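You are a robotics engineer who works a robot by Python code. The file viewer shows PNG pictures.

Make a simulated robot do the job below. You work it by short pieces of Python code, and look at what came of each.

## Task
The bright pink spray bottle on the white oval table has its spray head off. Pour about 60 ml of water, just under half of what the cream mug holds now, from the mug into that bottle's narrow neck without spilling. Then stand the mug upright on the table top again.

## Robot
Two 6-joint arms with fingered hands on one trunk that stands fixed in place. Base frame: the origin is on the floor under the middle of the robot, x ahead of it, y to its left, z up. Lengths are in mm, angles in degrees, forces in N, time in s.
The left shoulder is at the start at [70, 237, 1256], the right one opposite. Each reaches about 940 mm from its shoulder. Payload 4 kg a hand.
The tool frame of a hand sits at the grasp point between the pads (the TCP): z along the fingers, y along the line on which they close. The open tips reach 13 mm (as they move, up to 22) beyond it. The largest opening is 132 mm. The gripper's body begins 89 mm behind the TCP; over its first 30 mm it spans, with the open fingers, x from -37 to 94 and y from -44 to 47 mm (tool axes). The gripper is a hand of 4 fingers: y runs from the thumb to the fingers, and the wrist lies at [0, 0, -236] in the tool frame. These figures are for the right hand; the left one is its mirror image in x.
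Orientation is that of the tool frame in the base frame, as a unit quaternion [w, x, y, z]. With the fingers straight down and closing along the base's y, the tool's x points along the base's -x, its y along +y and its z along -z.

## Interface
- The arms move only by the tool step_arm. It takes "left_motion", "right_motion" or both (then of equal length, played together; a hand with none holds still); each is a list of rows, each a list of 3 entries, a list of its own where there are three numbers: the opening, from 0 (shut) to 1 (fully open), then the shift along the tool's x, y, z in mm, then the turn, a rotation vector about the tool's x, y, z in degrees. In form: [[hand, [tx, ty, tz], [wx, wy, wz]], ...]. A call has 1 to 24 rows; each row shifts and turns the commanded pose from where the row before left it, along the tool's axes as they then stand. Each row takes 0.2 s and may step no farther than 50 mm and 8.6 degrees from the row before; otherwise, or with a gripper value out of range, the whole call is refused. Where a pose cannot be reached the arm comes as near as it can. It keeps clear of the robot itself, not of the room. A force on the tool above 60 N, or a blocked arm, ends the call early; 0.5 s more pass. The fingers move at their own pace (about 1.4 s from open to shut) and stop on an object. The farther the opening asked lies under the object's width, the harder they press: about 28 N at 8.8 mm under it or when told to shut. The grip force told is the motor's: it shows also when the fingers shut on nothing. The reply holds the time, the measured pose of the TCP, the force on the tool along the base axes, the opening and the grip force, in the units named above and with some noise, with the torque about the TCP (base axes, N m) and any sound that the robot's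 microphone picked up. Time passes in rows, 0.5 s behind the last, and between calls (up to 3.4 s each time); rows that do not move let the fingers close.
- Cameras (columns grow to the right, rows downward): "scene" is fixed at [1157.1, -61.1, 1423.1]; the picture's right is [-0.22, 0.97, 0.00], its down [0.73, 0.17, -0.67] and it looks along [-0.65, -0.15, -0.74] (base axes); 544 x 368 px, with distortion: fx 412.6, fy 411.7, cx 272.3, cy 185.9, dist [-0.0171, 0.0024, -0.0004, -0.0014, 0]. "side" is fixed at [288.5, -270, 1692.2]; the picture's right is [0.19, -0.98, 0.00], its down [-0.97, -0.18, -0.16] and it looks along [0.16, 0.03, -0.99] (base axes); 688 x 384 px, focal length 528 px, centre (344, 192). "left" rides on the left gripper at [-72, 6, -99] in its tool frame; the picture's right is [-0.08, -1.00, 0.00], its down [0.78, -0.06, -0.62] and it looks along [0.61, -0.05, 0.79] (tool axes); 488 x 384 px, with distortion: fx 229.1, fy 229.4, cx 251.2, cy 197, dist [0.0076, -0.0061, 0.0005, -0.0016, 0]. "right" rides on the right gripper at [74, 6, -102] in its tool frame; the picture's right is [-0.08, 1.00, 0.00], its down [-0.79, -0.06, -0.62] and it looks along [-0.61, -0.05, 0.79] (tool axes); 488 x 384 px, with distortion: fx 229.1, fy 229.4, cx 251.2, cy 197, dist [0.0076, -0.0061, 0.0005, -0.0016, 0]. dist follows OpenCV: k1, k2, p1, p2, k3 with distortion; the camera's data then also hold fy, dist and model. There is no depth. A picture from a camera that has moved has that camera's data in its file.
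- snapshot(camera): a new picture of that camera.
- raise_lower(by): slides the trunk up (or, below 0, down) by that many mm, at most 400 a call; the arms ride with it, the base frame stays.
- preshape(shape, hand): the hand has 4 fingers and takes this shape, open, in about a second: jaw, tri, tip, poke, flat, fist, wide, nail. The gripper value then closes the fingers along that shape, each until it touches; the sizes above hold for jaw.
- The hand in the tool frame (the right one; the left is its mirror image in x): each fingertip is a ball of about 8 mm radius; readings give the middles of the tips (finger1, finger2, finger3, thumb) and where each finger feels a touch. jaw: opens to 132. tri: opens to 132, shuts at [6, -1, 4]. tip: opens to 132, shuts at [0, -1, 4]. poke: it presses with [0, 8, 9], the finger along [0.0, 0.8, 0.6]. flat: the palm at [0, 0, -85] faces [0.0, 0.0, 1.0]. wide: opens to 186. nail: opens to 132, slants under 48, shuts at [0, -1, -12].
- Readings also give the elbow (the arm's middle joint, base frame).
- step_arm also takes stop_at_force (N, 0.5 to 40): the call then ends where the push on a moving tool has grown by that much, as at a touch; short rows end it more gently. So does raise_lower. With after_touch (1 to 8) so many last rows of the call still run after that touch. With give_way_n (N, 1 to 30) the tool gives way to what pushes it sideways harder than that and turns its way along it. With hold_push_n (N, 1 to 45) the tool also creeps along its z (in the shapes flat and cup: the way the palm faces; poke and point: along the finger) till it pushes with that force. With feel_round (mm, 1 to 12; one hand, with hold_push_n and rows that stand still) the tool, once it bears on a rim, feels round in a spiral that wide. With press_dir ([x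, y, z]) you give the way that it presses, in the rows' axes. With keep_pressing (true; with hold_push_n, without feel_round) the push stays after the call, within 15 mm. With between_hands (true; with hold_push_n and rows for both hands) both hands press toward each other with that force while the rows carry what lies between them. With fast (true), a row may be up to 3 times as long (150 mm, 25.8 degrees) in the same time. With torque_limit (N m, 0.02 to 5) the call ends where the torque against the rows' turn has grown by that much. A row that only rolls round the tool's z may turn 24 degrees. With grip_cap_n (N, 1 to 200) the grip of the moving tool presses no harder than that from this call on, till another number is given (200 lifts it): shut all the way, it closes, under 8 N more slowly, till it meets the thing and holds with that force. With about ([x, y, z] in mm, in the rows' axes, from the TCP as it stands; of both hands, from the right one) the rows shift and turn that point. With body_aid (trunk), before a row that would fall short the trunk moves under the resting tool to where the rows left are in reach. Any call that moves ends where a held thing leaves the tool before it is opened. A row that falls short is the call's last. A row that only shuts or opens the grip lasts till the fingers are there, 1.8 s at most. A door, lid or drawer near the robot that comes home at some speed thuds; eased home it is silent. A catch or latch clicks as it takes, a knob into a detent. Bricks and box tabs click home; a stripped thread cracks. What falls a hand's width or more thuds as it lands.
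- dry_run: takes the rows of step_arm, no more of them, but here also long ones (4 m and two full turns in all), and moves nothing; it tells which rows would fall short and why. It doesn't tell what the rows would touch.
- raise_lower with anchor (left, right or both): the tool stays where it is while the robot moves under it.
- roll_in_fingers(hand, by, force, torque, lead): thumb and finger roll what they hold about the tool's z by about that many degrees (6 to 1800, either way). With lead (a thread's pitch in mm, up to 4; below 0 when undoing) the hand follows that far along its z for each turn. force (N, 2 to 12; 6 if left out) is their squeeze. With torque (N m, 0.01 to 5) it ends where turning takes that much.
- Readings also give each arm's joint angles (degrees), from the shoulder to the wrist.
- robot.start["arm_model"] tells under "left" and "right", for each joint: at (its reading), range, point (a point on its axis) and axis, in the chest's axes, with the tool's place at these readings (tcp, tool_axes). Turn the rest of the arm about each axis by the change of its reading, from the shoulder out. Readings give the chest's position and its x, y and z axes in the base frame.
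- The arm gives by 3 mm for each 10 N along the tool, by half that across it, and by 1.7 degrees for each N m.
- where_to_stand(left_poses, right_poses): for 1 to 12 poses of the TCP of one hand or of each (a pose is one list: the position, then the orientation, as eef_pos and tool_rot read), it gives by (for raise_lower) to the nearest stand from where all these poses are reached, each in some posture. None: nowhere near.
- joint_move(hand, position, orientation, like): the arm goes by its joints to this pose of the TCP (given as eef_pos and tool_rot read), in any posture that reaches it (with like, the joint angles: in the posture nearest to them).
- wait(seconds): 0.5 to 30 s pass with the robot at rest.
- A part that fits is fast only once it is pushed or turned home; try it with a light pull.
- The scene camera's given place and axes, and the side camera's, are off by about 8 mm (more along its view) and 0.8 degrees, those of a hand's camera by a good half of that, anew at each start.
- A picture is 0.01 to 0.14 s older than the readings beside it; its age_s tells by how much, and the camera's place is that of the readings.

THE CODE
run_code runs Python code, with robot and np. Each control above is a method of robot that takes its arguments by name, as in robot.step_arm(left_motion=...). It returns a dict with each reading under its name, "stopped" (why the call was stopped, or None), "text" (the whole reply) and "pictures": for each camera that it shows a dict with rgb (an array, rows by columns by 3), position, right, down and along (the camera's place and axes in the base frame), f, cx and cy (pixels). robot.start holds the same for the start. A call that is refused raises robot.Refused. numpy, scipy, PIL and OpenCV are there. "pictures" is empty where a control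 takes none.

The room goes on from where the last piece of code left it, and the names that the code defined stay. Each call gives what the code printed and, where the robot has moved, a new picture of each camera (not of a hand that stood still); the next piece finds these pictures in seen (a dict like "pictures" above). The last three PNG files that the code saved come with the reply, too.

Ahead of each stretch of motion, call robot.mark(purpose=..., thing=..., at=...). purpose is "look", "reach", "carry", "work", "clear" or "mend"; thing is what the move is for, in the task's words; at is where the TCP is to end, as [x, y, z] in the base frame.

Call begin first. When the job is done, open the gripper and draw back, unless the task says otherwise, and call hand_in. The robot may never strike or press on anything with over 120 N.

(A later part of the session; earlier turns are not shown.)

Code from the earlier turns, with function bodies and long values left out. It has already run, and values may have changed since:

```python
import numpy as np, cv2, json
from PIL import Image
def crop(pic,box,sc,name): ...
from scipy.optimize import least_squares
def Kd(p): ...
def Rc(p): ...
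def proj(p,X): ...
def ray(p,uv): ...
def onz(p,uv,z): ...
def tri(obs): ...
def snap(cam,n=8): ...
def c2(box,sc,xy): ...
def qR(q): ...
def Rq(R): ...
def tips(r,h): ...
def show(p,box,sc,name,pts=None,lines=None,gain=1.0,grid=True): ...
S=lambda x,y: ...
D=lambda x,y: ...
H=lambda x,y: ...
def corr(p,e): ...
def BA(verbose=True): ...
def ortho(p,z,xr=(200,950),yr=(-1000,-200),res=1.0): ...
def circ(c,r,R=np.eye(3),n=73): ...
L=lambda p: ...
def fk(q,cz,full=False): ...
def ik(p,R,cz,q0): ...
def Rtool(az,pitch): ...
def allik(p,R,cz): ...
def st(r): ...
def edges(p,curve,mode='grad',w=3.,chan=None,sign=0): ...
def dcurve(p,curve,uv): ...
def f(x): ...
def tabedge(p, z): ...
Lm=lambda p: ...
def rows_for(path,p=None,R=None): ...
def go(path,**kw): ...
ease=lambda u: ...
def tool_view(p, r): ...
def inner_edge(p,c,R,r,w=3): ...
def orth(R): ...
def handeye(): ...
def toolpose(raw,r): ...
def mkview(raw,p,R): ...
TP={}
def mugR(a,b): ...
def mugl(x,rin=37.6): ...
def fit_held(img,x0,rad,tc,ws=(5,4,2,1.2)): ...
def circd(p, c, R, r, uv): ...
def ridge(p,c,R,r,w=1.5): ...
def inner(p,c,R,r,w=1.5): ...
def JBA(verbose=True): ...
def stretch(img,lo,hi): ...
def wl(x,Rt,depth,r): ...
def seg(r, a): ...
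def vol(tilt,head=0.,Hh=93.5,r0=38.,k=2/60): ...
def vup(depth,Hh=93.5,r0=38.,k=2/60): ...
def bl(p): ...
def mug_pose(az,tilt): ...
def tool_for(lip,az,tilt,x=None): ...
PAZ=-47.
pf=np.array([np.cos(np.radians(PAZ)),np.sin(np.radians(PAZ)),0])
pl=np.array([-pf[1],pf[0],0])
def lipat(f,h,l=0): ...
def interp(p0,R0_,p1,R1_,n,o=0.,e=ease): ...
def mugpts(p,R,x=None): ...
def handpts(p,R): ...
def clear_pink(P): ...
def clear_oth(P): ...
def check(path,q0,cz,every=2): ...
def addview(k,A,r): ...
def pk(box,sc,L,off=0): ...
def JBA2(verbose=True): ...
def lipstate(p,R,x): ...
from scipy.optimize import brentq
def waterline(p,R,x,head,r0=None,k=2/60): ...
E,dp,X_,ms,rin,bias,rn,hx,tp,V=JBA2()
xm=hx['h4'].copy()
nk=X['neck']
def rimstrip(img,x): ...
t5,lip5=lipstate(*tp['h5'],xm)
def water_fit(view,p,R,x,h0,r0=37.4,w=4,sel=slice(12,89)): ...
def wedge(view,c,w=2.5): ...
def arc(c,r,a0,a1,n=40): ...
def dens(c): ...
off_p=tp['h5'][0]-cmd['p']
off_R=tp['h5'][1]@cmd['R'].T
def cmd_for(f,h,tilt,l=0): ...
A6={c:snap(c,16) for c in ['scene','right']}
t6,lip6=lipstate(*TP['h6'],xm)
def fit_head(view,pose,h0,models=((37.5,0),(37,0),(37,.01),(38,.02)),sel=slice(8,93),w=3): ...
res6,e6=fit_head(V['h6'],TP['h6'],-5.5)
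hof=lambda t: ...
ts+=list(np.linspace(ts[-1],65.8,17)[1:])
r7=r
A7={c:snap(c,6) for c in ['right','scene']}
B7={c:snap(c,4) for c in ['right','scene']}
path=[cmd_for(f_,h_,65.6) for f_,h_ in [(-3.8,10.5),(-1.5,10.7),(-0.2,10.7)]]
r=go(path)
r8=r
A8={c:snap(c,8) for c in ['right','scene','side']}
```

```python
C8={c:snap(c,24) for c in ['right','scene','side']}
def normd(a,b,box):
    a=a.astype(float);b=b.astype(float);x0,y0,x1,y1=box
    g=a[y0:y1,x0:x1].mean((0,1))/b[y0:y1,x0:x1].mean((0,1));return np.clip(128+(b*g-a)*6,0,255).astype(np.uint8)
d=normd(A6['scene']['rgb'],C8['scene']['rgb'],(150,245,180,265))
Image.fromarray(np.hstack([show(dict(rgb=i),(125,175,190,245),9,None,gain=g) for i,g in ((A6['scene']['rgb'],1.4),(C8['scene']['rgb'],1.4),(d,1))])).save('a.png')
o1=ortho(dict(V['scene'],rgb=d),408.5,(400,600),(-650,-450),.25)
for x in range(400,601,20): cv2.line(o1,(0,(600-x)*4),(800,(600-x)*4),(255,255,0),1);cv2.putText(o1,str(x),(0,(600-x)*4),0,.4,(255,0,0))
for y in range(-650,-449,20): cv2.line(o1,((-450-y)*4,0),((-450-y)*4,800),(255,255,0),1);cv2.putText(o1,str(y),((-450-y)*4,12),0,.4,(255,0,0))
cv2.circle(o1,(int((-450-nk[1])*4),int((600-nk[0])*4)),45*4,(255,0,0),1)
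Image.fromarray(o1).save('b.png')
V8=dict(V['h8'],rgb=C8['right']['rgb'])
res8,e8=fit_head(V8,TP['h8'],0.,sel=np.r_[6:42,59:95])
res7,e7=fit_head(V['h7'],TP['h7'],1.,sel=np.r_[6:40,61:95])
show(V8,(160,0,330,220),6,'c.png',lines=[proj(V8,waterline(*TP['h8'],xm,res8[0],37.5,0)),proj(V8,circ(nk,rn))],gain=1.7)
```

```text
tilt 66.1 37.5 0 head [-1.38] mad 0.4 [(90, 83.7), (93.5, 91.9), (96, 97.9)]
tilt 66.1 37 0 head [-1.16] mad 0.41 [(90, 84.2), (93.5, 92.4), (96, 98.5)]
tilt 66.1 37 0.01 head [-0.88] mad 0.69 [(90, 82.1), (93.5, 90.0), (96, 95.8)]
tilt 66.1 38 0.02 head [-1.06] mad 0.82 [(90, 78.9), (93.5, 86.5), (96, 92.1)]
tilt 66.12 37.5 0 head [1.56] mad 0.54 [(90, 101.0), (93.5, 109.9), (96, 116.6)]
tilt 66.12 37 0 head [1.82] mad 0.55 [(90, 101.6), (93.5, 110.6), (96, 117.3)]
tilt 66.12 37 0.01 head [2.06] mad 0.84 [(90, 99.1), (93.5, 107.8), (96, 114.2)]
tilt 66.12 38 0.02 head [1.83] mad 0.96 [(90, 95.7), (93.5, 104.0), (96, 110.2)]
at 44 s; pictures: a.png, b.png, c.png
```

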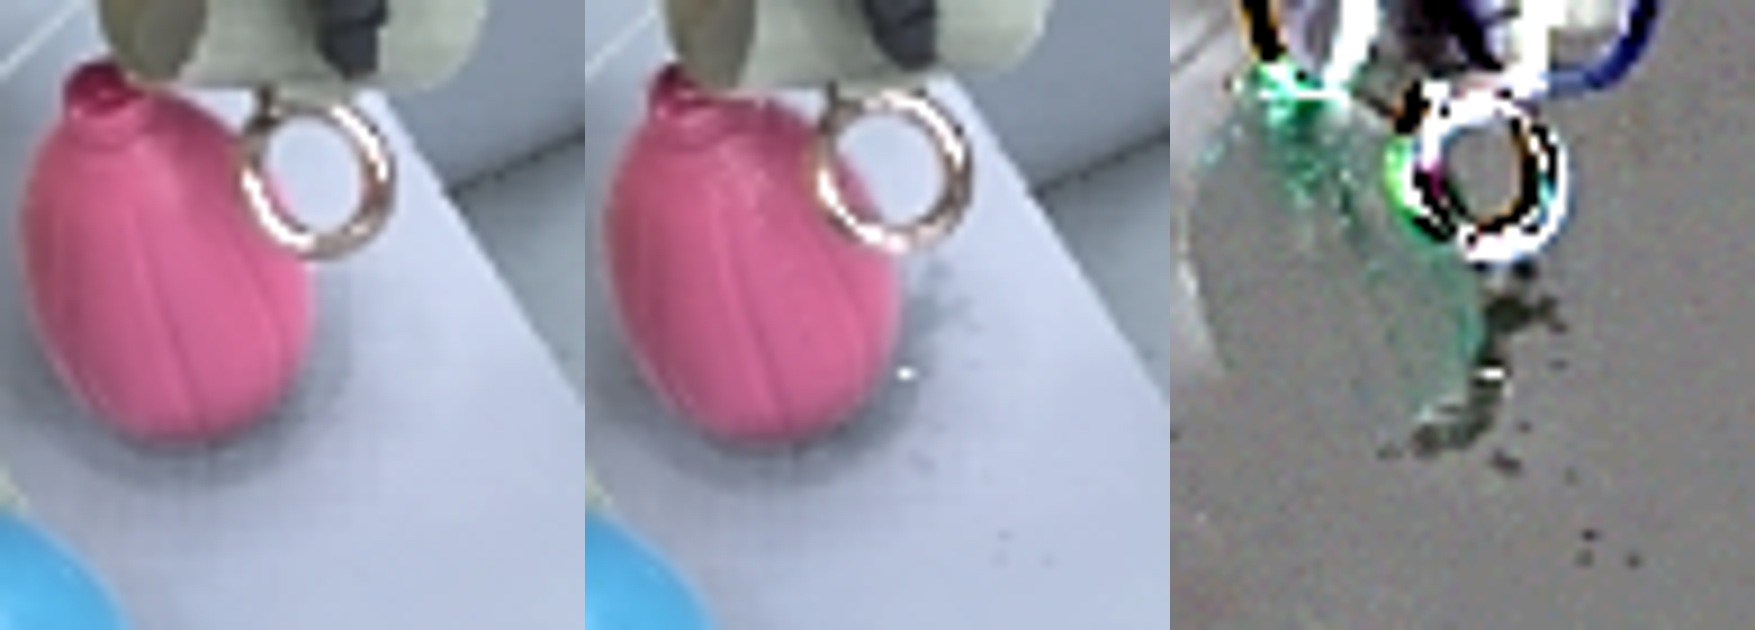

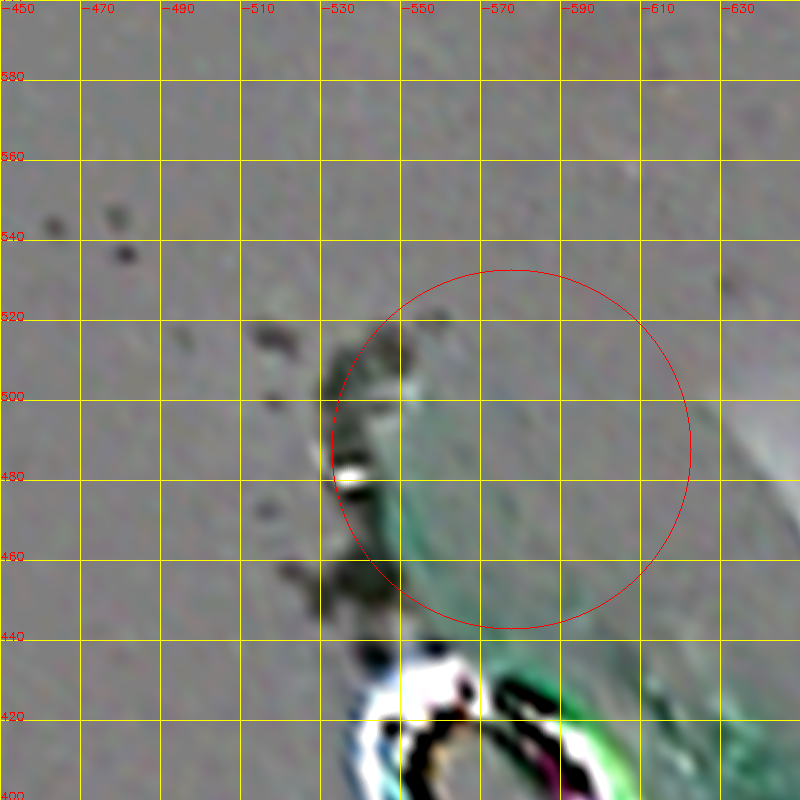

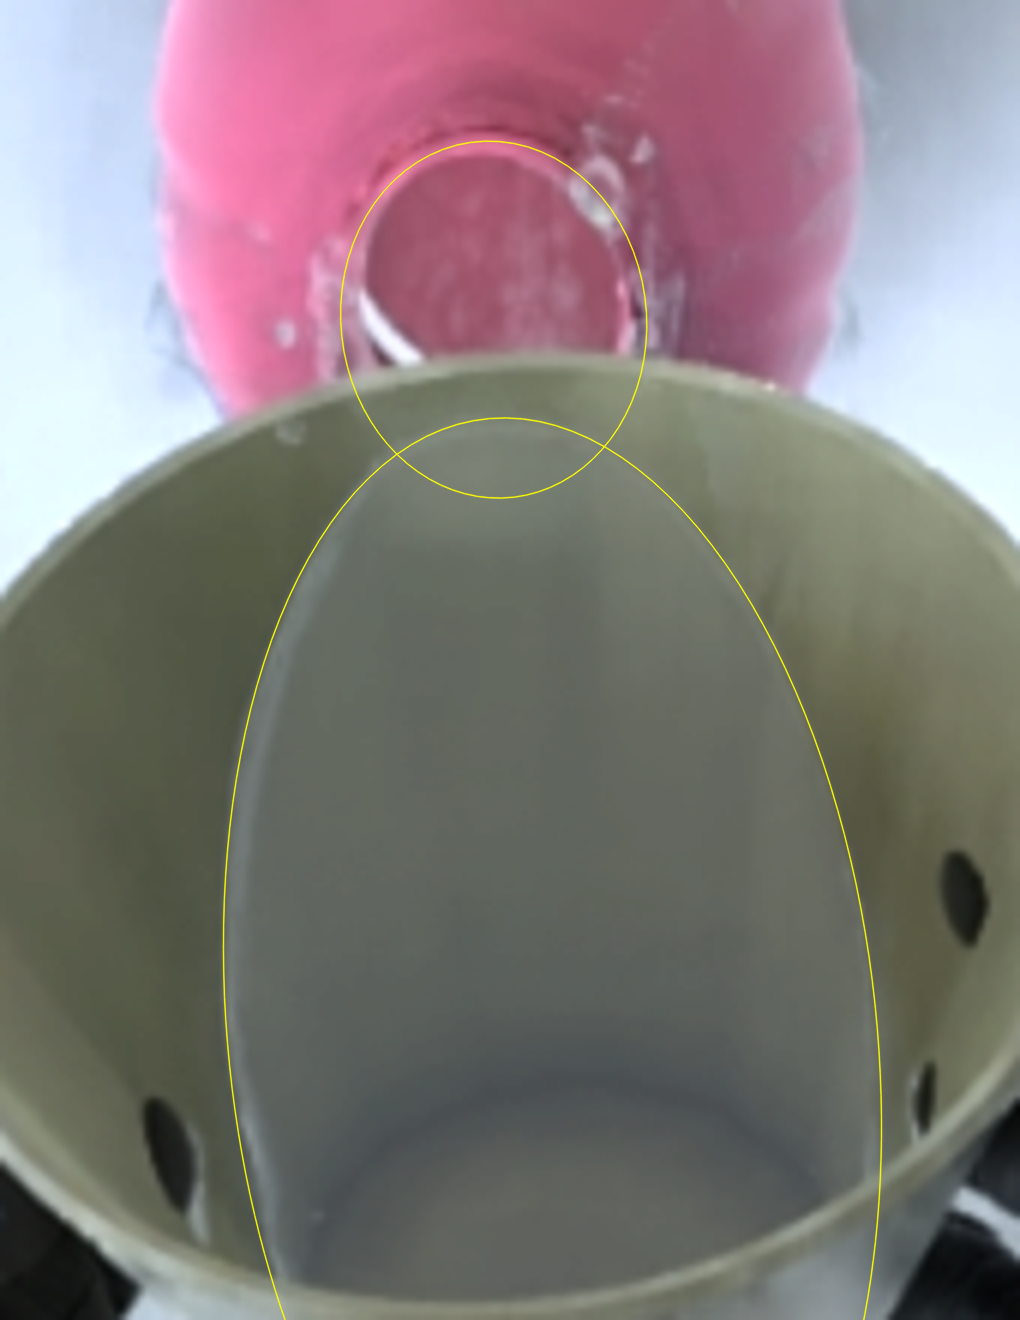

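```python
D8={c:snap(c,3) for c in ['right','scene']}
ref=A6['scene']['rgb']
Image.fromarray(np.hstack([show(dict(rgb=normd(ref,p['scene']['rgb'],(150,245,180,265))),(125,175,185,245),6,None) for p in (A7,B7,A8,C8,D8)])).save('a.png')
Image.fromarray(np.vstack([np.hstack([show(p['right'],(180,0,310,85),6,None,gain=1.6) for p in row]) for row in ((A7,B7),(A8,D8))])).save('b.png')
resD,eD=fit_head(dict(V['h8'],rgb=D8['right']['rgb']),TP['h8'],-1.4,models=((37.5,0),),sel=np.r_[6:42,59:95])
_=fit_head(dict(V['h8'],rgb=A8['right']['rgb']),TP['h8'],-0.5,models=((37.5,0),),sel=np.r_[6:42,59:95])
_=fit_head(dict(V['h7'],rgb=B7['right']['rgb']),TP['h7'],0,models=((37.5,0),),sel=np.r_[6:42,59:95])
print(lipstate(*toolpose(D8['right'],r8),xm))
```

```text
tilt 66.1 37.5 0 head [-1.55] mad 0.42 [(90, 82.8), (93.5, 90.9), (96, 96.9)]
tilt 66.1 37.5 0 head [-0.13] mad 0.64 [(90, 90.9), (93.5, 99.4), (96, 105.8)]
tilt 66.12 37.5 0 head [0.05] mad 0.67 [(90, 91.8), (93.5, 100.4), (96, 106.8)]
tilt 66.09 az -47.0 lip fwd -1.2 left 0.6 up 9.6
(np.float64(66.08782623039494), array([ 487.14224048, -576.49691275,  562.63677084]))
at 44 s; pictures: a.png, b.png
```

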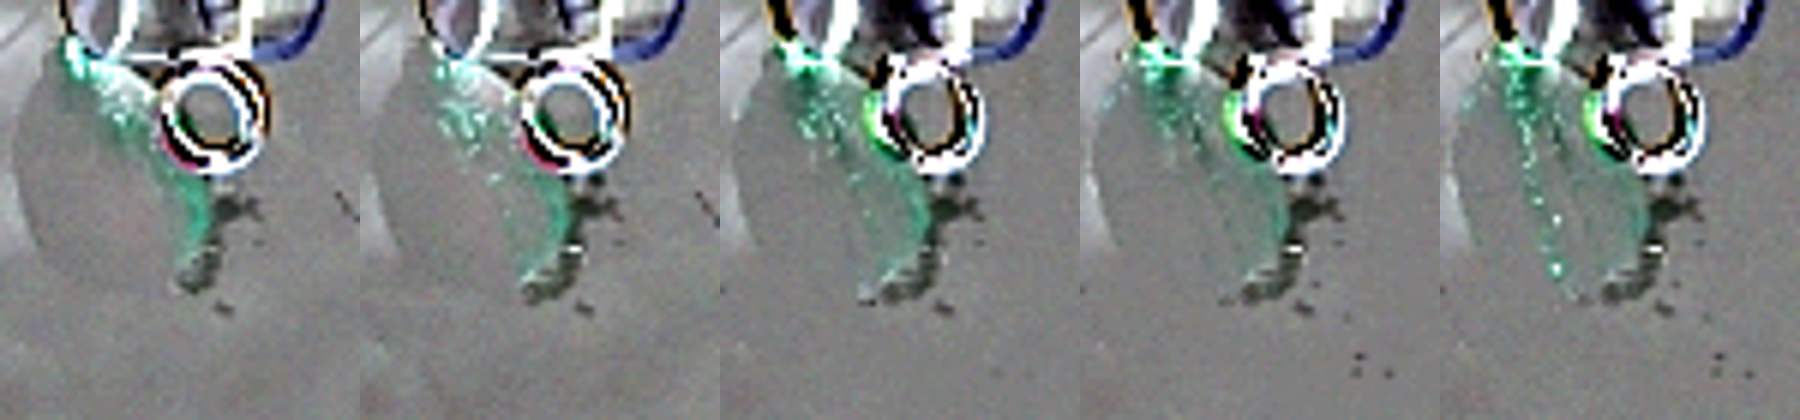

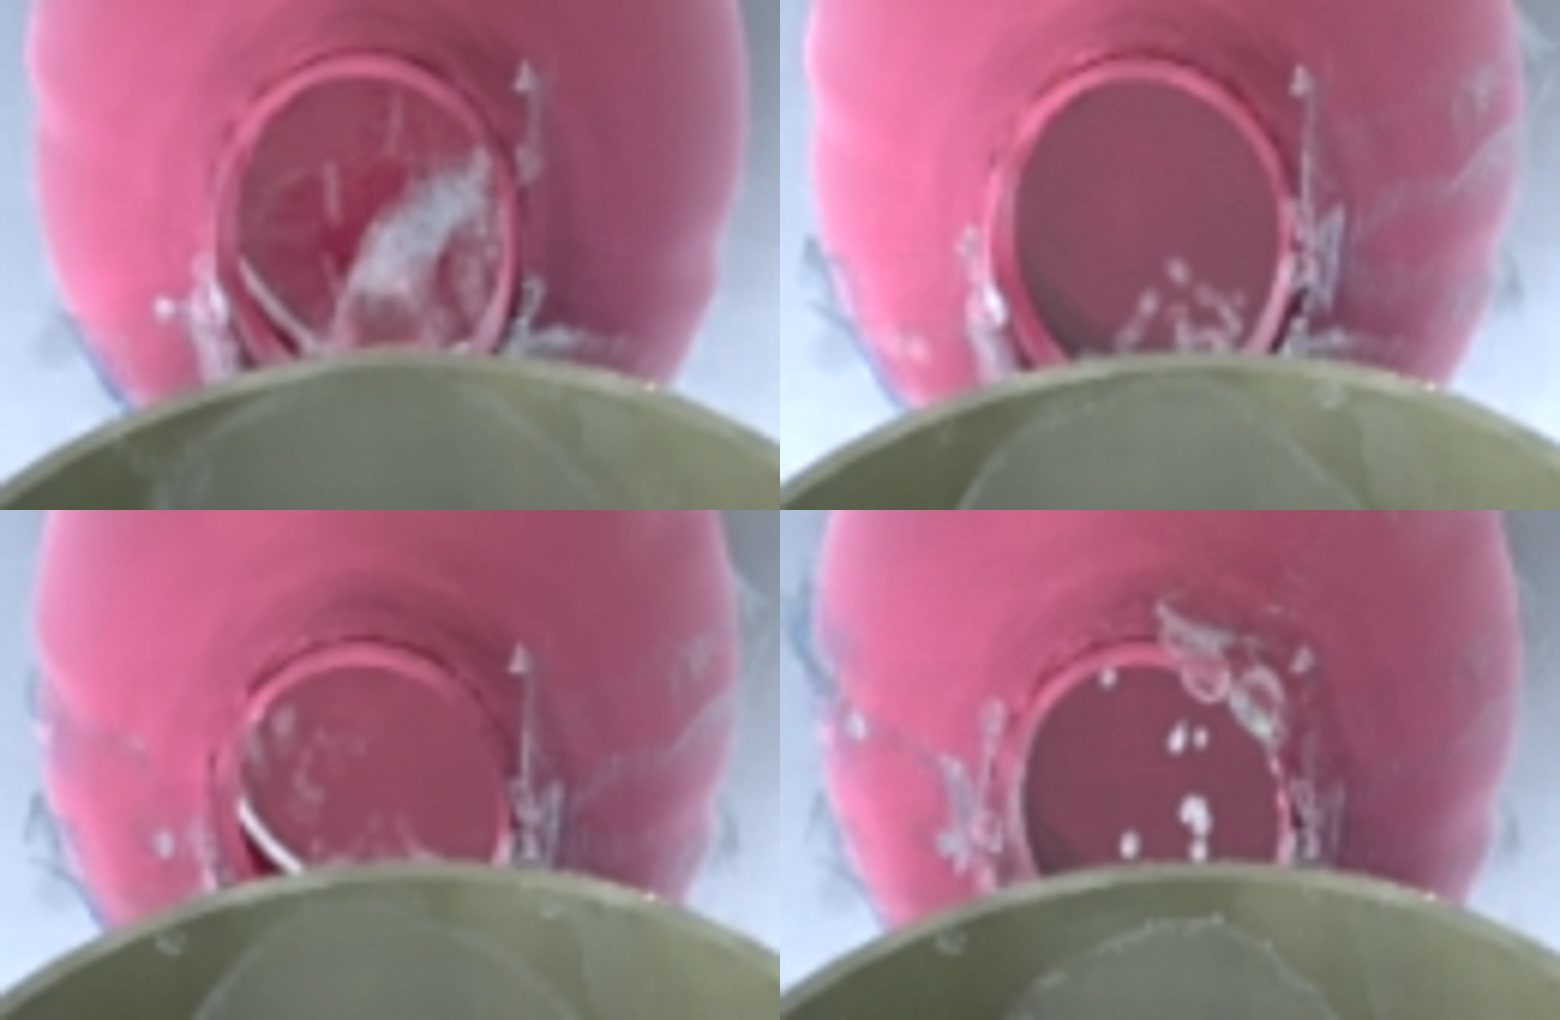

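```python
def rel(P): d=P-nk;return np.array([d@pf,d@pl,d[2]]).round(1)
for nm,v,pose,img in [('h6',V['h6'],TP['h6'],A6['right']['rgb']),('A7',V['h7'],TP['h7'],A7['right']['rgb']),('B7',V['h7'],TP['h7'],B7['right']['rgb']),('A8',V['h8'],TP['h8'],A8['right']['rgb']),('D8',V['h8'],TP['h8'],D8['right']['rgb'])]:
    vv=dict(v,rgb=img)
    # the dark hole's edge (neck's foot, about 11 mm down)
    e,a=edges(vv,arc(nk-[0,0,11],11.4,PAZ-100,PAZ+100,30),'grad',w=2.5,chan=[1,0,0],sign=-1)
    o=least_squares(lambda y:circd(vv,nk+y[0]*pf+y[1]*pl-[0,0,11],np.eye(3),y[2],e),[0,0,11.4],loss='soft_l1',f_scale=.3)
    h0={'h6':-4.3,'A7':1.5,'B7':0,'A8':-.2,'D8':-1.5}[nm]
    ew=wedge(vv,waterline(*pose,xm,h0,37.5,0)[np.r_[15:42,59:86]],2.5)
    o2=least_squares(lambda y:dcurve(vv,dens(waterline(*pose,xm,y[0],37.5,0))+y[1]*pl,ew),[h0,0],loss='soft_l1',f_scale=.3)
    print(nm,'hole',o.x.round(2),'water head, left shift',o2.x.round(2));lipstate(*pose,xm)
    print('  nadir',proj(v,v['position']-[0,0,100]).round(1))
# flow model
tt=np.arange(27,60,.05)
TH=np.arange(55,80,.5);HD=np.arange(-12,8,.25);VT=np.array([[vol(t,h,93.5,37.5,0) for h in HD] for t in TH])
def head_of(t,v):
    i=min(int((t-55)/.5),len(TH)-2);u=(t-TH[i])/.5;return np.interp(v,VT[i]*(1-u)+VT[i+1]*u,HD)
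def sim(times,tilts,v0,c,dl,n=2):
    v=v0;out=[];Q=[]
    for t in tilts:
        q=c*max(head_of(t,v)+dl,0)**n;v-=q*.05;out.append(v);Q.append(q)
    return np.array(out),np.array(Q)
kt=np.r_[27,27.4+.25+.2*np.arange(25),36.6,37.2,60];kv=np.r_[58.3,58.3,np.array(ts)+.35,66.15,65.95,65.95]
tl=np.interp(tt,kt,kv)
data=[(32.75,110),(36.3,100.4),(37.6,99.4),(42,92),(44,91)]
for n_ in (1.5,2,2.5):
    o=least_squares(lambda y:[np.interp(a,tt,sim(tt,tl,124.5,y[0],y[1],n_)[0])-b for a,b in data],[.5,1.5]);print(n_,o.x.round(2),o.fun.round(1),'Qmax',sim(tt,tl,124.5,*o.x,n_)[1].max().round(1))
```

```text
h6 hole [-0.07 -0.26 11.39] water head, left shift [-4.31 -0.  ]
tilt 58.45 az -47.0 lip fwd -6.4 left -0.0 up 11.3
  nadir [[256.   46.1]]
A7 hole [ 0.56  0.94 11.28] water head, left shift [1.48 0.12]
tilt 66.12 az -47.0 lip fwd -5.5 left 1.0 up 10.1
  nadir [[252.6  -2.3]]
B7 hole [ 0.17  1.18 11.44] water head, left shift [0.08 0.09]
tilt 66.12 az -47.0 lip fwd -5.5 left 1.0 up 10.1
  nadir [[252.6  -2.3]]
A8 hole [-1.31 -0.21 12.44] water head, left shift [-0.13  0.06]
tilt 66.10 az -47.0 lip fwd -1.2 left 0.5 up 9.5
  nadir [[252.4  -2.1]]
D8 hole [-0.34  0.85 11.32] water head, left shift [-1.52 -0.05]
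tilt 66.10 az -47.0 lip fwd -1.2 left 0.5 up 9.5
  nadir [[252.4  -2.1]]
1.5 [0.39 3.17] [ 1.6 -0.  -1.5  0.5 -0.1] Qmax 4.7
2 [0.13 4.11] [ 1.5 -0.1 -1.5  0.6 -0.1] Qmax 4.8
2.5 [0.04 5.09] [ 1.4 -0.1 -1.5  0.6 -0.1] Qmax 4.9
at 44 s; pictures: none, as the robot has not moved
```

```python
hof=lambda t:float(np.interp(t,[66,71,74],[13.5,12.3,11.6]))
FF,LL=3.3,0.5
path=[cmd_for(0.3,12.0,65.6,.2),cmd_for(1.9,13.2,65.7,.4),cmd_for(FF,13.5,66.0,LL)]
ts2=[66.5,67.0,67.4,67.7]+list(np.linspace(67.7,69.4,18)[1:])
path+=[cmd_for(FF,hof(t),t,LL) for t in ts2]
print(len(path),[round(float(clear_pink(mugpts(p+off_p,off_R@R))),1) for p,R,o in path[::3]])
robot.mark(purpose='work',thing='pour water from the cream mug into the pink spray bottle',at=path[-1][0].round().tolist())
r=go(path);r9=r
A9={c:snap(c,1) for c in ['right','scene']}
addview('h9',A9,r9)
t9,lip9=lipstate(*TP['h9'],xm)
Image.fromarray(np.hstack([show(p['right'],(180,0,310,100),6,None,gain=1.6) for p in (D8,A9)])).save('a.png')
Image.fromarray(np.hstack([show(dict(rgb=i),(120,165,185,245),8,None,gain=g) for i,g in ((A9['scene']['rgb'],1.4),(normd(C8['scene']['rgb'],A9['scene']['rgb'],(150,245,180,265)),1))])).save('b.png')
```

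```text
24 [3.6, 4.0, 4.1, 4.2, 4.2, 4.3, 4.3, 4.3]
t 49.2 stop None pos [449.3, -539.3, 594.7] rot [-0.028, 0.915, -0.398, -0.052] F [-0.8, 0.0, -1.8] T [-0.03, -0.04, -0.03] w 66.1 g 28.0 q [6.7, 45.4, 0.0, 79.1, 49.6, -93.8, 129.4] elb [129.6, -493.4, 859.0] chest [0.3, 0.3, 1104.6]
h9 pose-cmd [-0.2 -1.4  0.2] [ 0.28 -0.22  0.11]
tilt 69.69 az -47.1 lip fwd 2.4 left 0.7 up 13.2
at 49 s; pictures: scene, right, side, a.png, b.png
```

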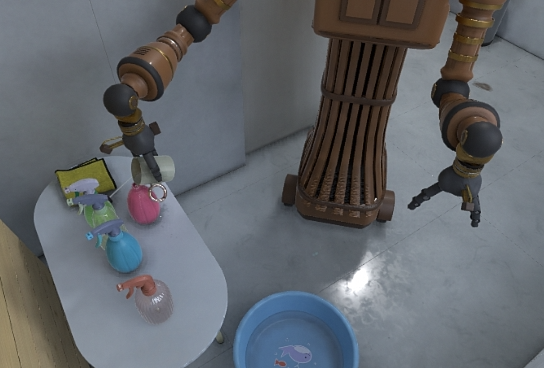

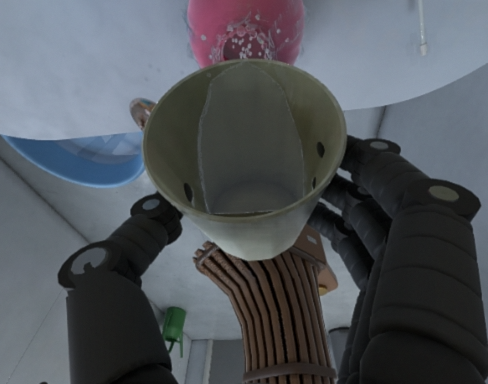

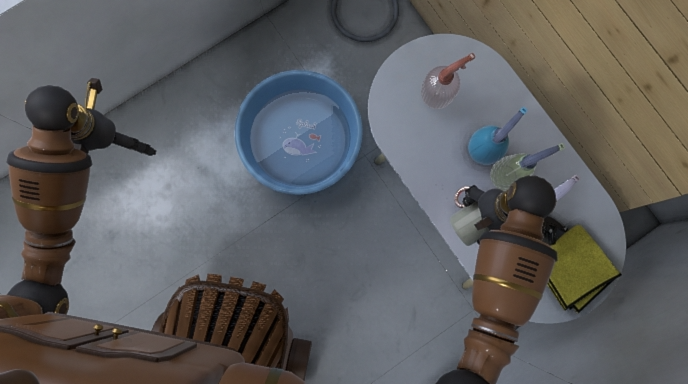

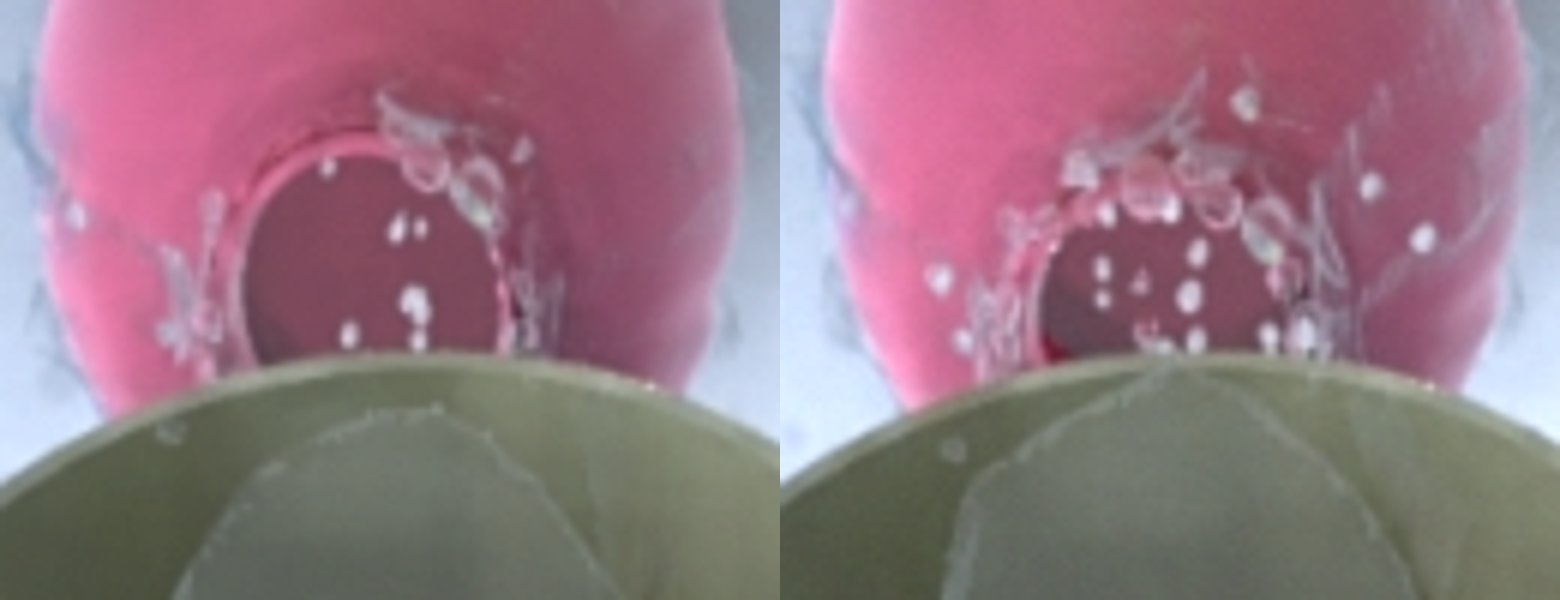

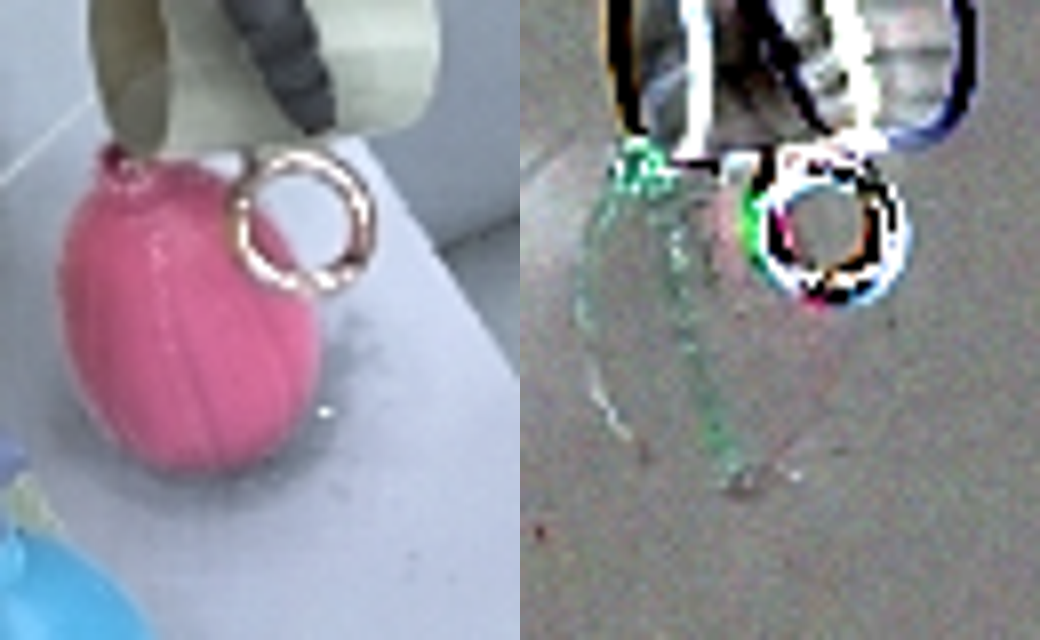

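```python
B9={c:snap(c,2) for c in ['right']}
_=fit_head(V['h9'],TP['h9'],0.,models=((37.5,0),),sel=np.r_[6:42,59:95],w=4)
res9,e9=fit_head(dict(V['h9'],rgb=B9['right']['rgb']),TP['h9'],-1.,models=((37.5,0),),sel=np.r_[6:42,59:95],w=4)
a=show(V['h9'],(180,0,320,225),5,None,lines=[proj(V['h9'],waterline(*TP['h9'],xm,_[0][0],37.5,0))],gain=1.7)
b=show(B9['right'],(180,0,320,225),5,None,lines=[proj(V['h9'],waterline(*TP['h9'],xm,res9[0],37.5,0))],gain=1.7)
Image.fromarray(np.hstack([a,b])).save('a.png')
```

```text
tilt 69.69 37.5 0 head [0.47] mad 0.69 [(90, 74.4), (93.5, 81.3), (96, 86.5)]
tilt 69.69 37.5 0 head [-0.31] mad 0.48 [(90, 70.1), (93.5, 76.8), (96, 81.8)]
at 53 s; pictures: a.png
```

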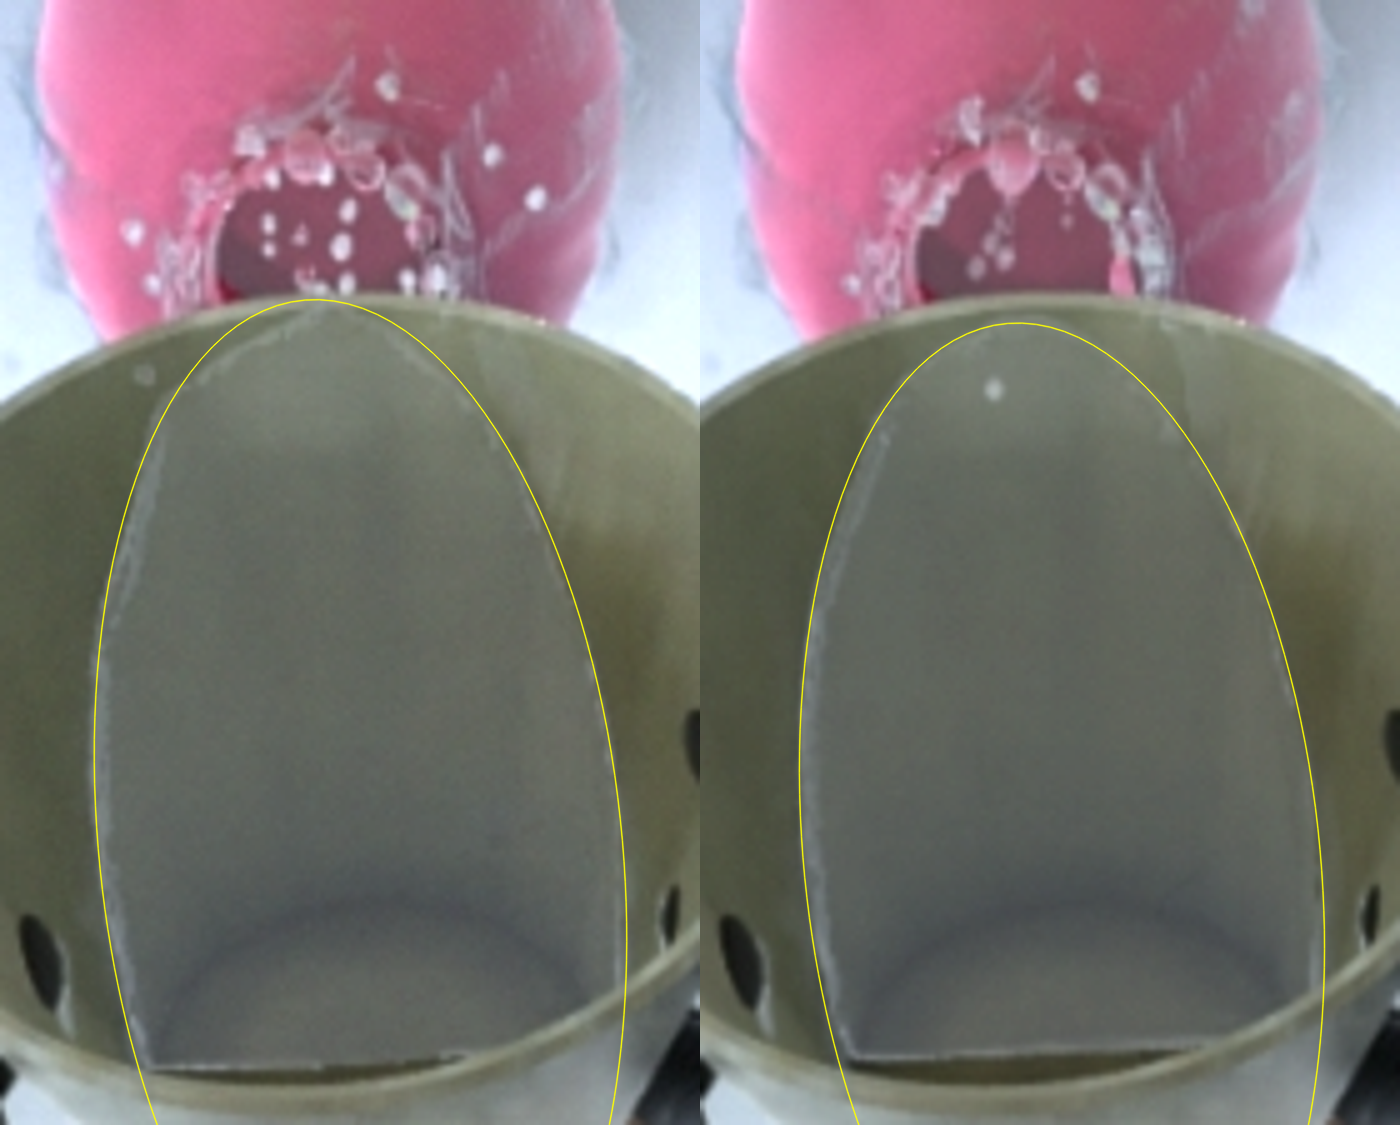

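```python
pz,Rz=TP['h9'];axm=(Rz@mugR(*xm[3:5]))[:,2];cm=pz+Rz@xm[:3]
Hs=[]
for uv,hh in [((250,210.4),res9[0]),((244,212.8),_[0][0])]:
    Pw=onz(V['h9'],uv,lip9[2]+0.4+hh);Hs.append((cm-Pw)@axm)
print('floor depth',np.round(Hs,1))
Hm=float(np.clip(np.mean(Hs),92,96))
V0r=vol(t6,-4.28,Hm,37.5,0);Vend_r=V0r-62
# same state in the 93.5 mm table used by the flow model
hd=brentq(lambda h:vol(72.5,h,Hm,37.5,0)-Vend_r,-8,8);Vend=vol(72.5,hd,93.5,37.5,0)
tt=np.arange(27,56.4,.05)
ts_b=np.r_[65.6,65.7,66.0,ts2]
kt=np.r_[27,27.65+.2*np.arange(25),36.6,37.2,44.15+.2*np.arange(25),60];kv=np.r_[58.3,58.3,np.array(ts)+.35,66.15,65.95,65.95,ts_b+.33,69.73]
tl=np.interp(tt,kt,kv);data2=data+[(49.25,81.3),(52.7,76.8)]
o=least_squares(lambda y:[np.interp(a,tt,sim(tt,tl,124.5,y[0],y[1])[0])-b for a,b in data2],[.15,4]);cq,dl=o.x
Vnow=76.8+(sim(tt,tl,124.5,cq,dl)[0][-1]-np.interp(52.7,tt,sim(tt,tl,124.5,cq,dl)[0]))
def plan(te):
    up=[69.5,69.8,70.2,70.6,70.9]+list(np.linspace(70.9,te,16)[1:])
    back=[te-1.0,te-3.2,te-6,te-8.5,te-10]
    return up,back
def endvol(te):
    up,back=plan(te);sq=np.array([69.4]+up+back)+.33;k=.25+.2*np.arange(len(sq));T=np.arange(0,k[-1]+.5,.05)
    v,q=sim(T,np.interp(T,k,sq),Vnow,cq,dl);return v[-1],q.max()
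te=72.0
for t_ in np.arange(71,74.01,.05):
    if endvol(t_)[0]<=Vend: te=t_;break
else: te=73.5
te=min(te,73.5)
print('H',Hm,'V0',round(V0r,1),'model',o.x.round(2),o.fun.round(1),'now',round(Vnow,1),'end',round(Vend,1),'te',round(te,2),np.round(endvol(te),1))
up,back=plan(te)
hof=lambda t:float(np.interp(t,[60,63,69.5,73],[14.5,13,10.5,9.6]))
path=[cmd_for(2.3,12.0,up[0],LL),cmd_for(1.2,11.0,up[1],LL)]+[cmd_for(0.8,hof(t),t,LL) for t in up[2:]]+[cmd_for(0.8,hof(t)+.8,t,LL) for t in back[:4]]
cl=[float(clear_pink(mugpts(p+off_p,off_R@R))) for p,R,o_ in path[2::3]+path[-1:]];print(len(path),np.round(cl,1));assert min(cl)>2
robot.mark(purpose='work',thing='pour water from the cream mug into the pink spray bottle',at=path[-1][0].round().tolist())
r=go(path);r10=r
A10={c:snap(c,2) for c in ['right','scene']}
addview('h10',A10,r10)
t10,lip10=lipstate(*TP['h10'],xm)
show(V['h10'],(160,0,330,225),5,'a.png',gain=1.7)
Image.fromarray(np.hstack([show(dict(rgb=i),(120,165,185,245),8,None,gain=g) for i,g in ((A10['scene']['rgb'],1.4),(normd(C8['scene']['rgb'],A10['scene']['rgb'],(150,245,180,265)),1))])).save('b.png')
```

```text
floor depth [96.1 97.4]
H 96.0 V0 132.6 model [0.17 3.44] [ 1.5  0.1 -1.2  1.5  1.1 -0.5 -2.2] now 73.2 end 66.3 te 71.0 [65.9  2.3]
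24 [3.1 3.2 3.2 3.2 3.2 3.2 3.9 4.2 4.2]
t 57.8 stop None pos [443.9, -535.1, 588.9] rot [0.0, 0.917, -0.399, 0.002] F [0.0, 1.0, -2.1] T [-0.02, 0.01, -0.01] w 66.1 g 28.4 q [0.6, 46.4, 0.0, 86.5, 46.3, -88.0, 134.5] elb [105.3, -494.7, 854.0] chest [0.2, -0.9, 1105.7]
h10 pose-cmd [-0.6 -1.5 -0.4] [0.09 0.15 0.11]
tilt 62.90 az -47.0 lip fwd -0.3 left 0.5 up 13.8
at 58 s; pictures: scene, right, side, a.png, b.png
```

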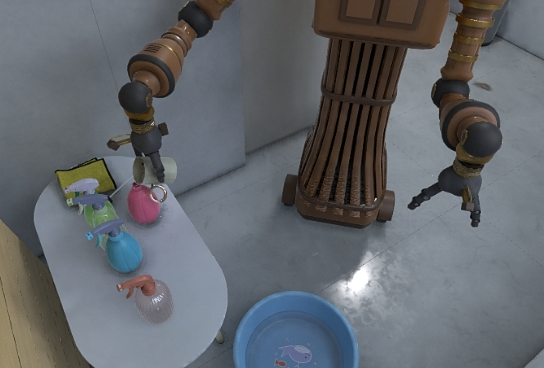

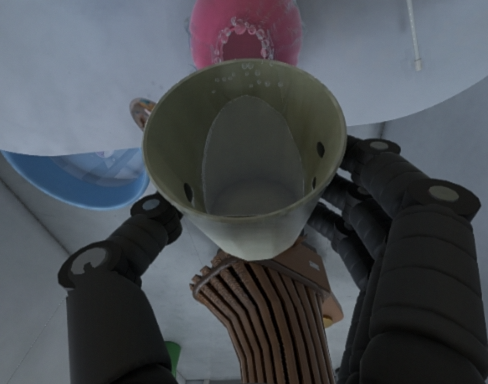

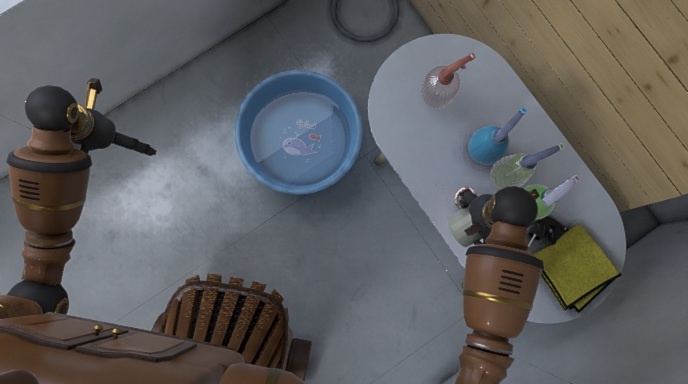

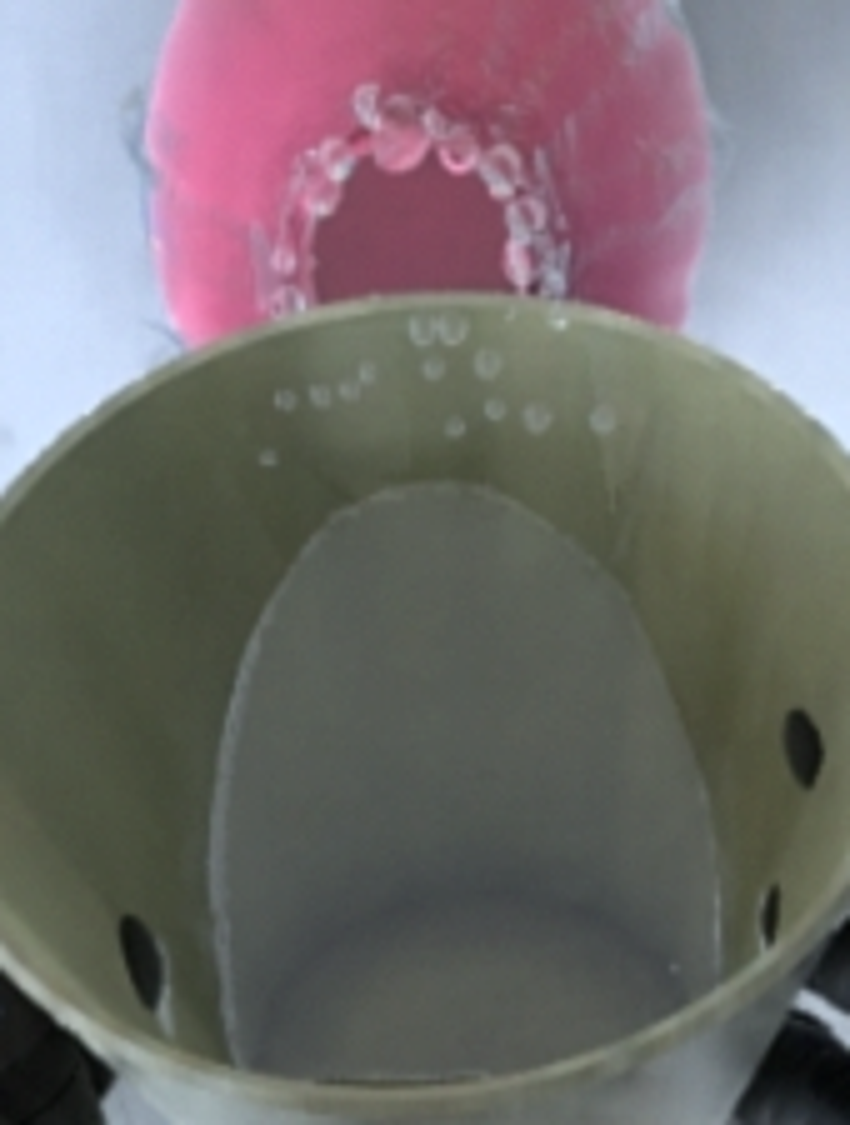

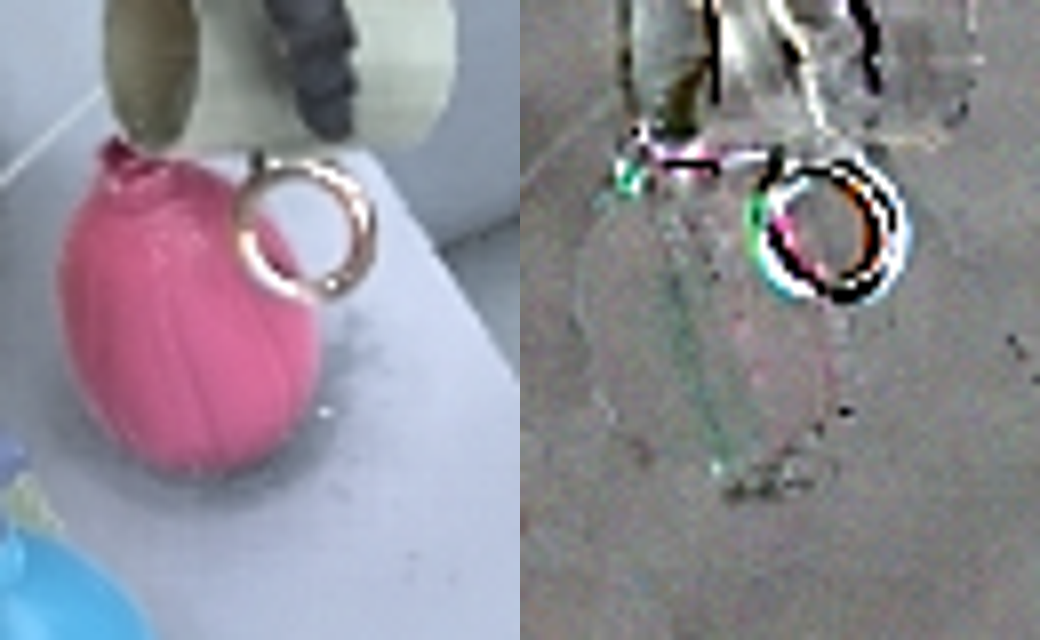

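```python
B10={c:snap(c,8) for c in ['right','scene']}
V10=dict(V['h10'],rgb=B10['right']['rgb'])
res10,e10=fit_head(V10,TP['h10'],-9.,models=((37.5,0),(37,0),(37,.01)),w=4)
_=fit_head(V['h10'],TP['h10'],-9.,models=((37.5,0),),w=4)
for Hh in (93.5,95,96): print(Hh,'before',round(vol(t5,-16.37,Hh,37.5,0),1),round(vol(t6,-4.28,Hh,37.5,0),1),'now',round(vol(t10,res10[0],Hh,37.5,0),1),'out',round((vol(t5,-16.37,Hh,37.5,0)+vol(t6,-4.28,Hh,37.5,0))/2-vol(t10,res10[0],Hh,37.5,0),1))
show(V10,(160,0,330,225),5,'a.png',e10,lines=[proj(V10,waterline(*TP['h10'],xm,res10[0],37.5,0))],gain=1.7)
```

```text
tilt 62.9 37.5 0 head [-8.6] mad 0.37 [(90, 64.0), (93.5, 71.7), (96, 77.4)]
tilt 62.9 37 0 head [-8.35] mad 0.3 [(90, 64.6), (93.5, 72.3), (96, 78.1)]
tilt 62.9 37 0.01 head [-7.98] mad 0.46 [(90, 63.1), (93.5, 70.5), (96, 76.1)]
tilt 62.9 37.5 0 head [-8.52] mad 0.48 [(90, 64.4), (93.5, 72.1), (96, 77.9)]
93.5 before 125.4 124.2 now 71.7 out 53.1
95 before 131.4 129.2 now 75.1 out 55.2
96 before 135.4 132.6 now 77.4 out 56.6
at 59 s; pictures: a.png
```

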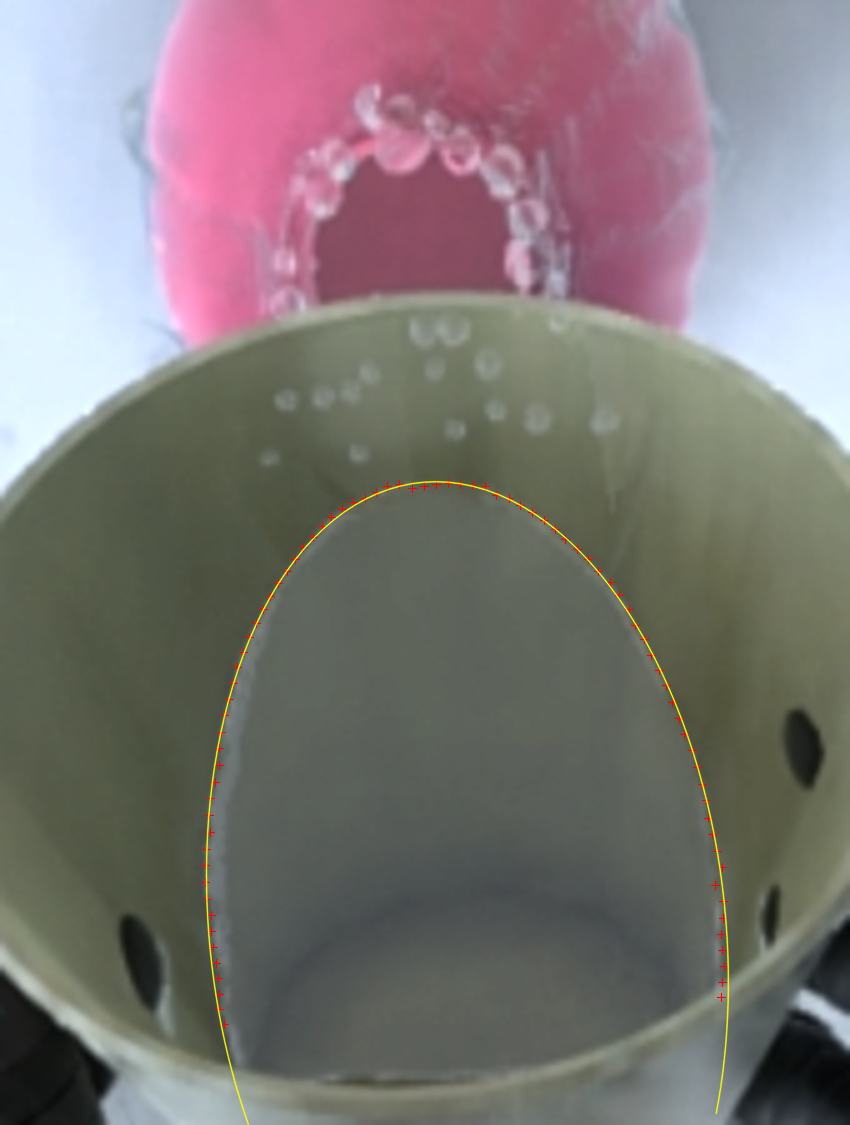

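```python
tt=np.arange(27,58,.05)
ts_c=np.array(up+back[:4])
kt=np.r_[27,27.65+.2*np.arange(25),36.6,37.2,44.15+.2*np.arange(25),52.75+.2*np.arange(25),60];kv=np.r_[58.3,58.3,np.array(ts)+.35,66.15,65.95,65.95,ts_b+.33,69.73,ts_c+.33,ts_c[-1]+.33]
tl=np.interp(tt,kt,kv);data3=data+[(49.25,81.3),(52.5,76.8),(57.8,71.7)]
def res_(y):
    v=sim(tt,tl,124.5,y[0],y[1])[0];m=np.array([np.interp(a,tt,v) for a,b in data3]);b=np.array([b for a,b in data3]);return np.r_[(m-b)*.4,(np.diff(m)-np.diff(b))[-3:]]
o=least_squares(res_,[.15,3.5]);cq,dl=o.x;print(o.x,o.fun.round(1))
def plan(te):
    up=[63.2,64.6,66.3,68,69.4,70.4,71.1,71.5]+list(np.linspace(71.5,te,13)[1:]);back=[te-1.0,te-3.2,te-6,te-8.5];return up,back
def endvol(te):
    up,back=plan(te);sq=np.array([62.5]+up+back)+.33;k=.25+.2*np.arange(len(sq));T=np.arange(0,k[-1]+.5,.05)
    v,q=sim(T,np.interp(T,k,sq),71.7,cq,dl);return v[-1],q.max()
te=next((t_ for t_ in np.arange(71.5,73.5,.05) if endvol(t_)[0]<=64.7),73.5);print(te,endvol(te))
up2,back2=plan(te)
path=[cmd_for(0.8,hof(t),t,LL) for t in up2]+[cmd_for(0.8,hof(t)+.8,t,LL) for t in back2]
cl=[float(clear_pink(mugpts(p+off_p,off_R@R))) for p,R,o_ in path[::3]+path[-1:]];print(len(path),np.round(cl,1));assert min(cl)>2
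robot.mark(purpose='work',thing='pour water from the cream mug into the pink spray bottle',at=path[-1][0].round().tolist())
r=go(path);r11=r
A11={c:snap(c,6) for c in ['right','scene']}
addview('h11',A11,r11)
t11,lip11=lipstate(*TP['h11'],xm)
res11,e11=fit_head(V['h11'],TP['h11'],-8.7,models=((37.5,0),),w=4)
show(V['h11'],(160,0,330,225),5,'a.png',lines=[proj(V['h11'],waterline(*TP['h11'],xm,res11[0],37.5,0))],gain=1.7)
Image.fromarray(np.hstack([show(dict(rgb=i),(120,165,185,245),8,None,gain=g) for i,g in ((A11['scene']['rgb'],1.4),(normd(B10['scene']['rgb'],A11['scene']['rgb'],(150,245,180,265)),1))])).save('b.png')
```

```text
[0.14542862 3.57097434] [ 0.9  0.4 -0.2  0.8  0.6  0.1 -0.5 -1.8 -1.4 -1.5 -3.2]
71.84999999999998 (np.float64(64.6716654582866), np.float64(2.6783207277574044))
24 [3.5 3.3 3.2 3.2 3.2 3.2 3.2 3.9 4.2]
t 63.8 stop None pos [444.7, -534.5, 590.7] rot [-0.004, 0.917, -0.399, -0.004] F [-0.5, 0.1, -1.9] T [-0.01, -0.02, -0.01] w 66.1 g 28.4 q [1.4, 46.1, 0.0, 85.7, 46.5, -88.7, 133.9] elb [106.6, -493.7, 857.8] chest [0.5, -1.0, 1105.7]
h11 pose-cmd [ 0.3 -0.7  0.2] [0.02 0.05 0.11]
tilt 63.64 az -47.0 lip fwd -0.2 left 1.6 up 14.1
tilt 63.64 37.5 0 head [-9.27] mad 0.47 [(90, 57.3), (93.5, 64.4), (96, 69.7)]
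at 64 s; pictures: scene, side, a.png, b.png
```

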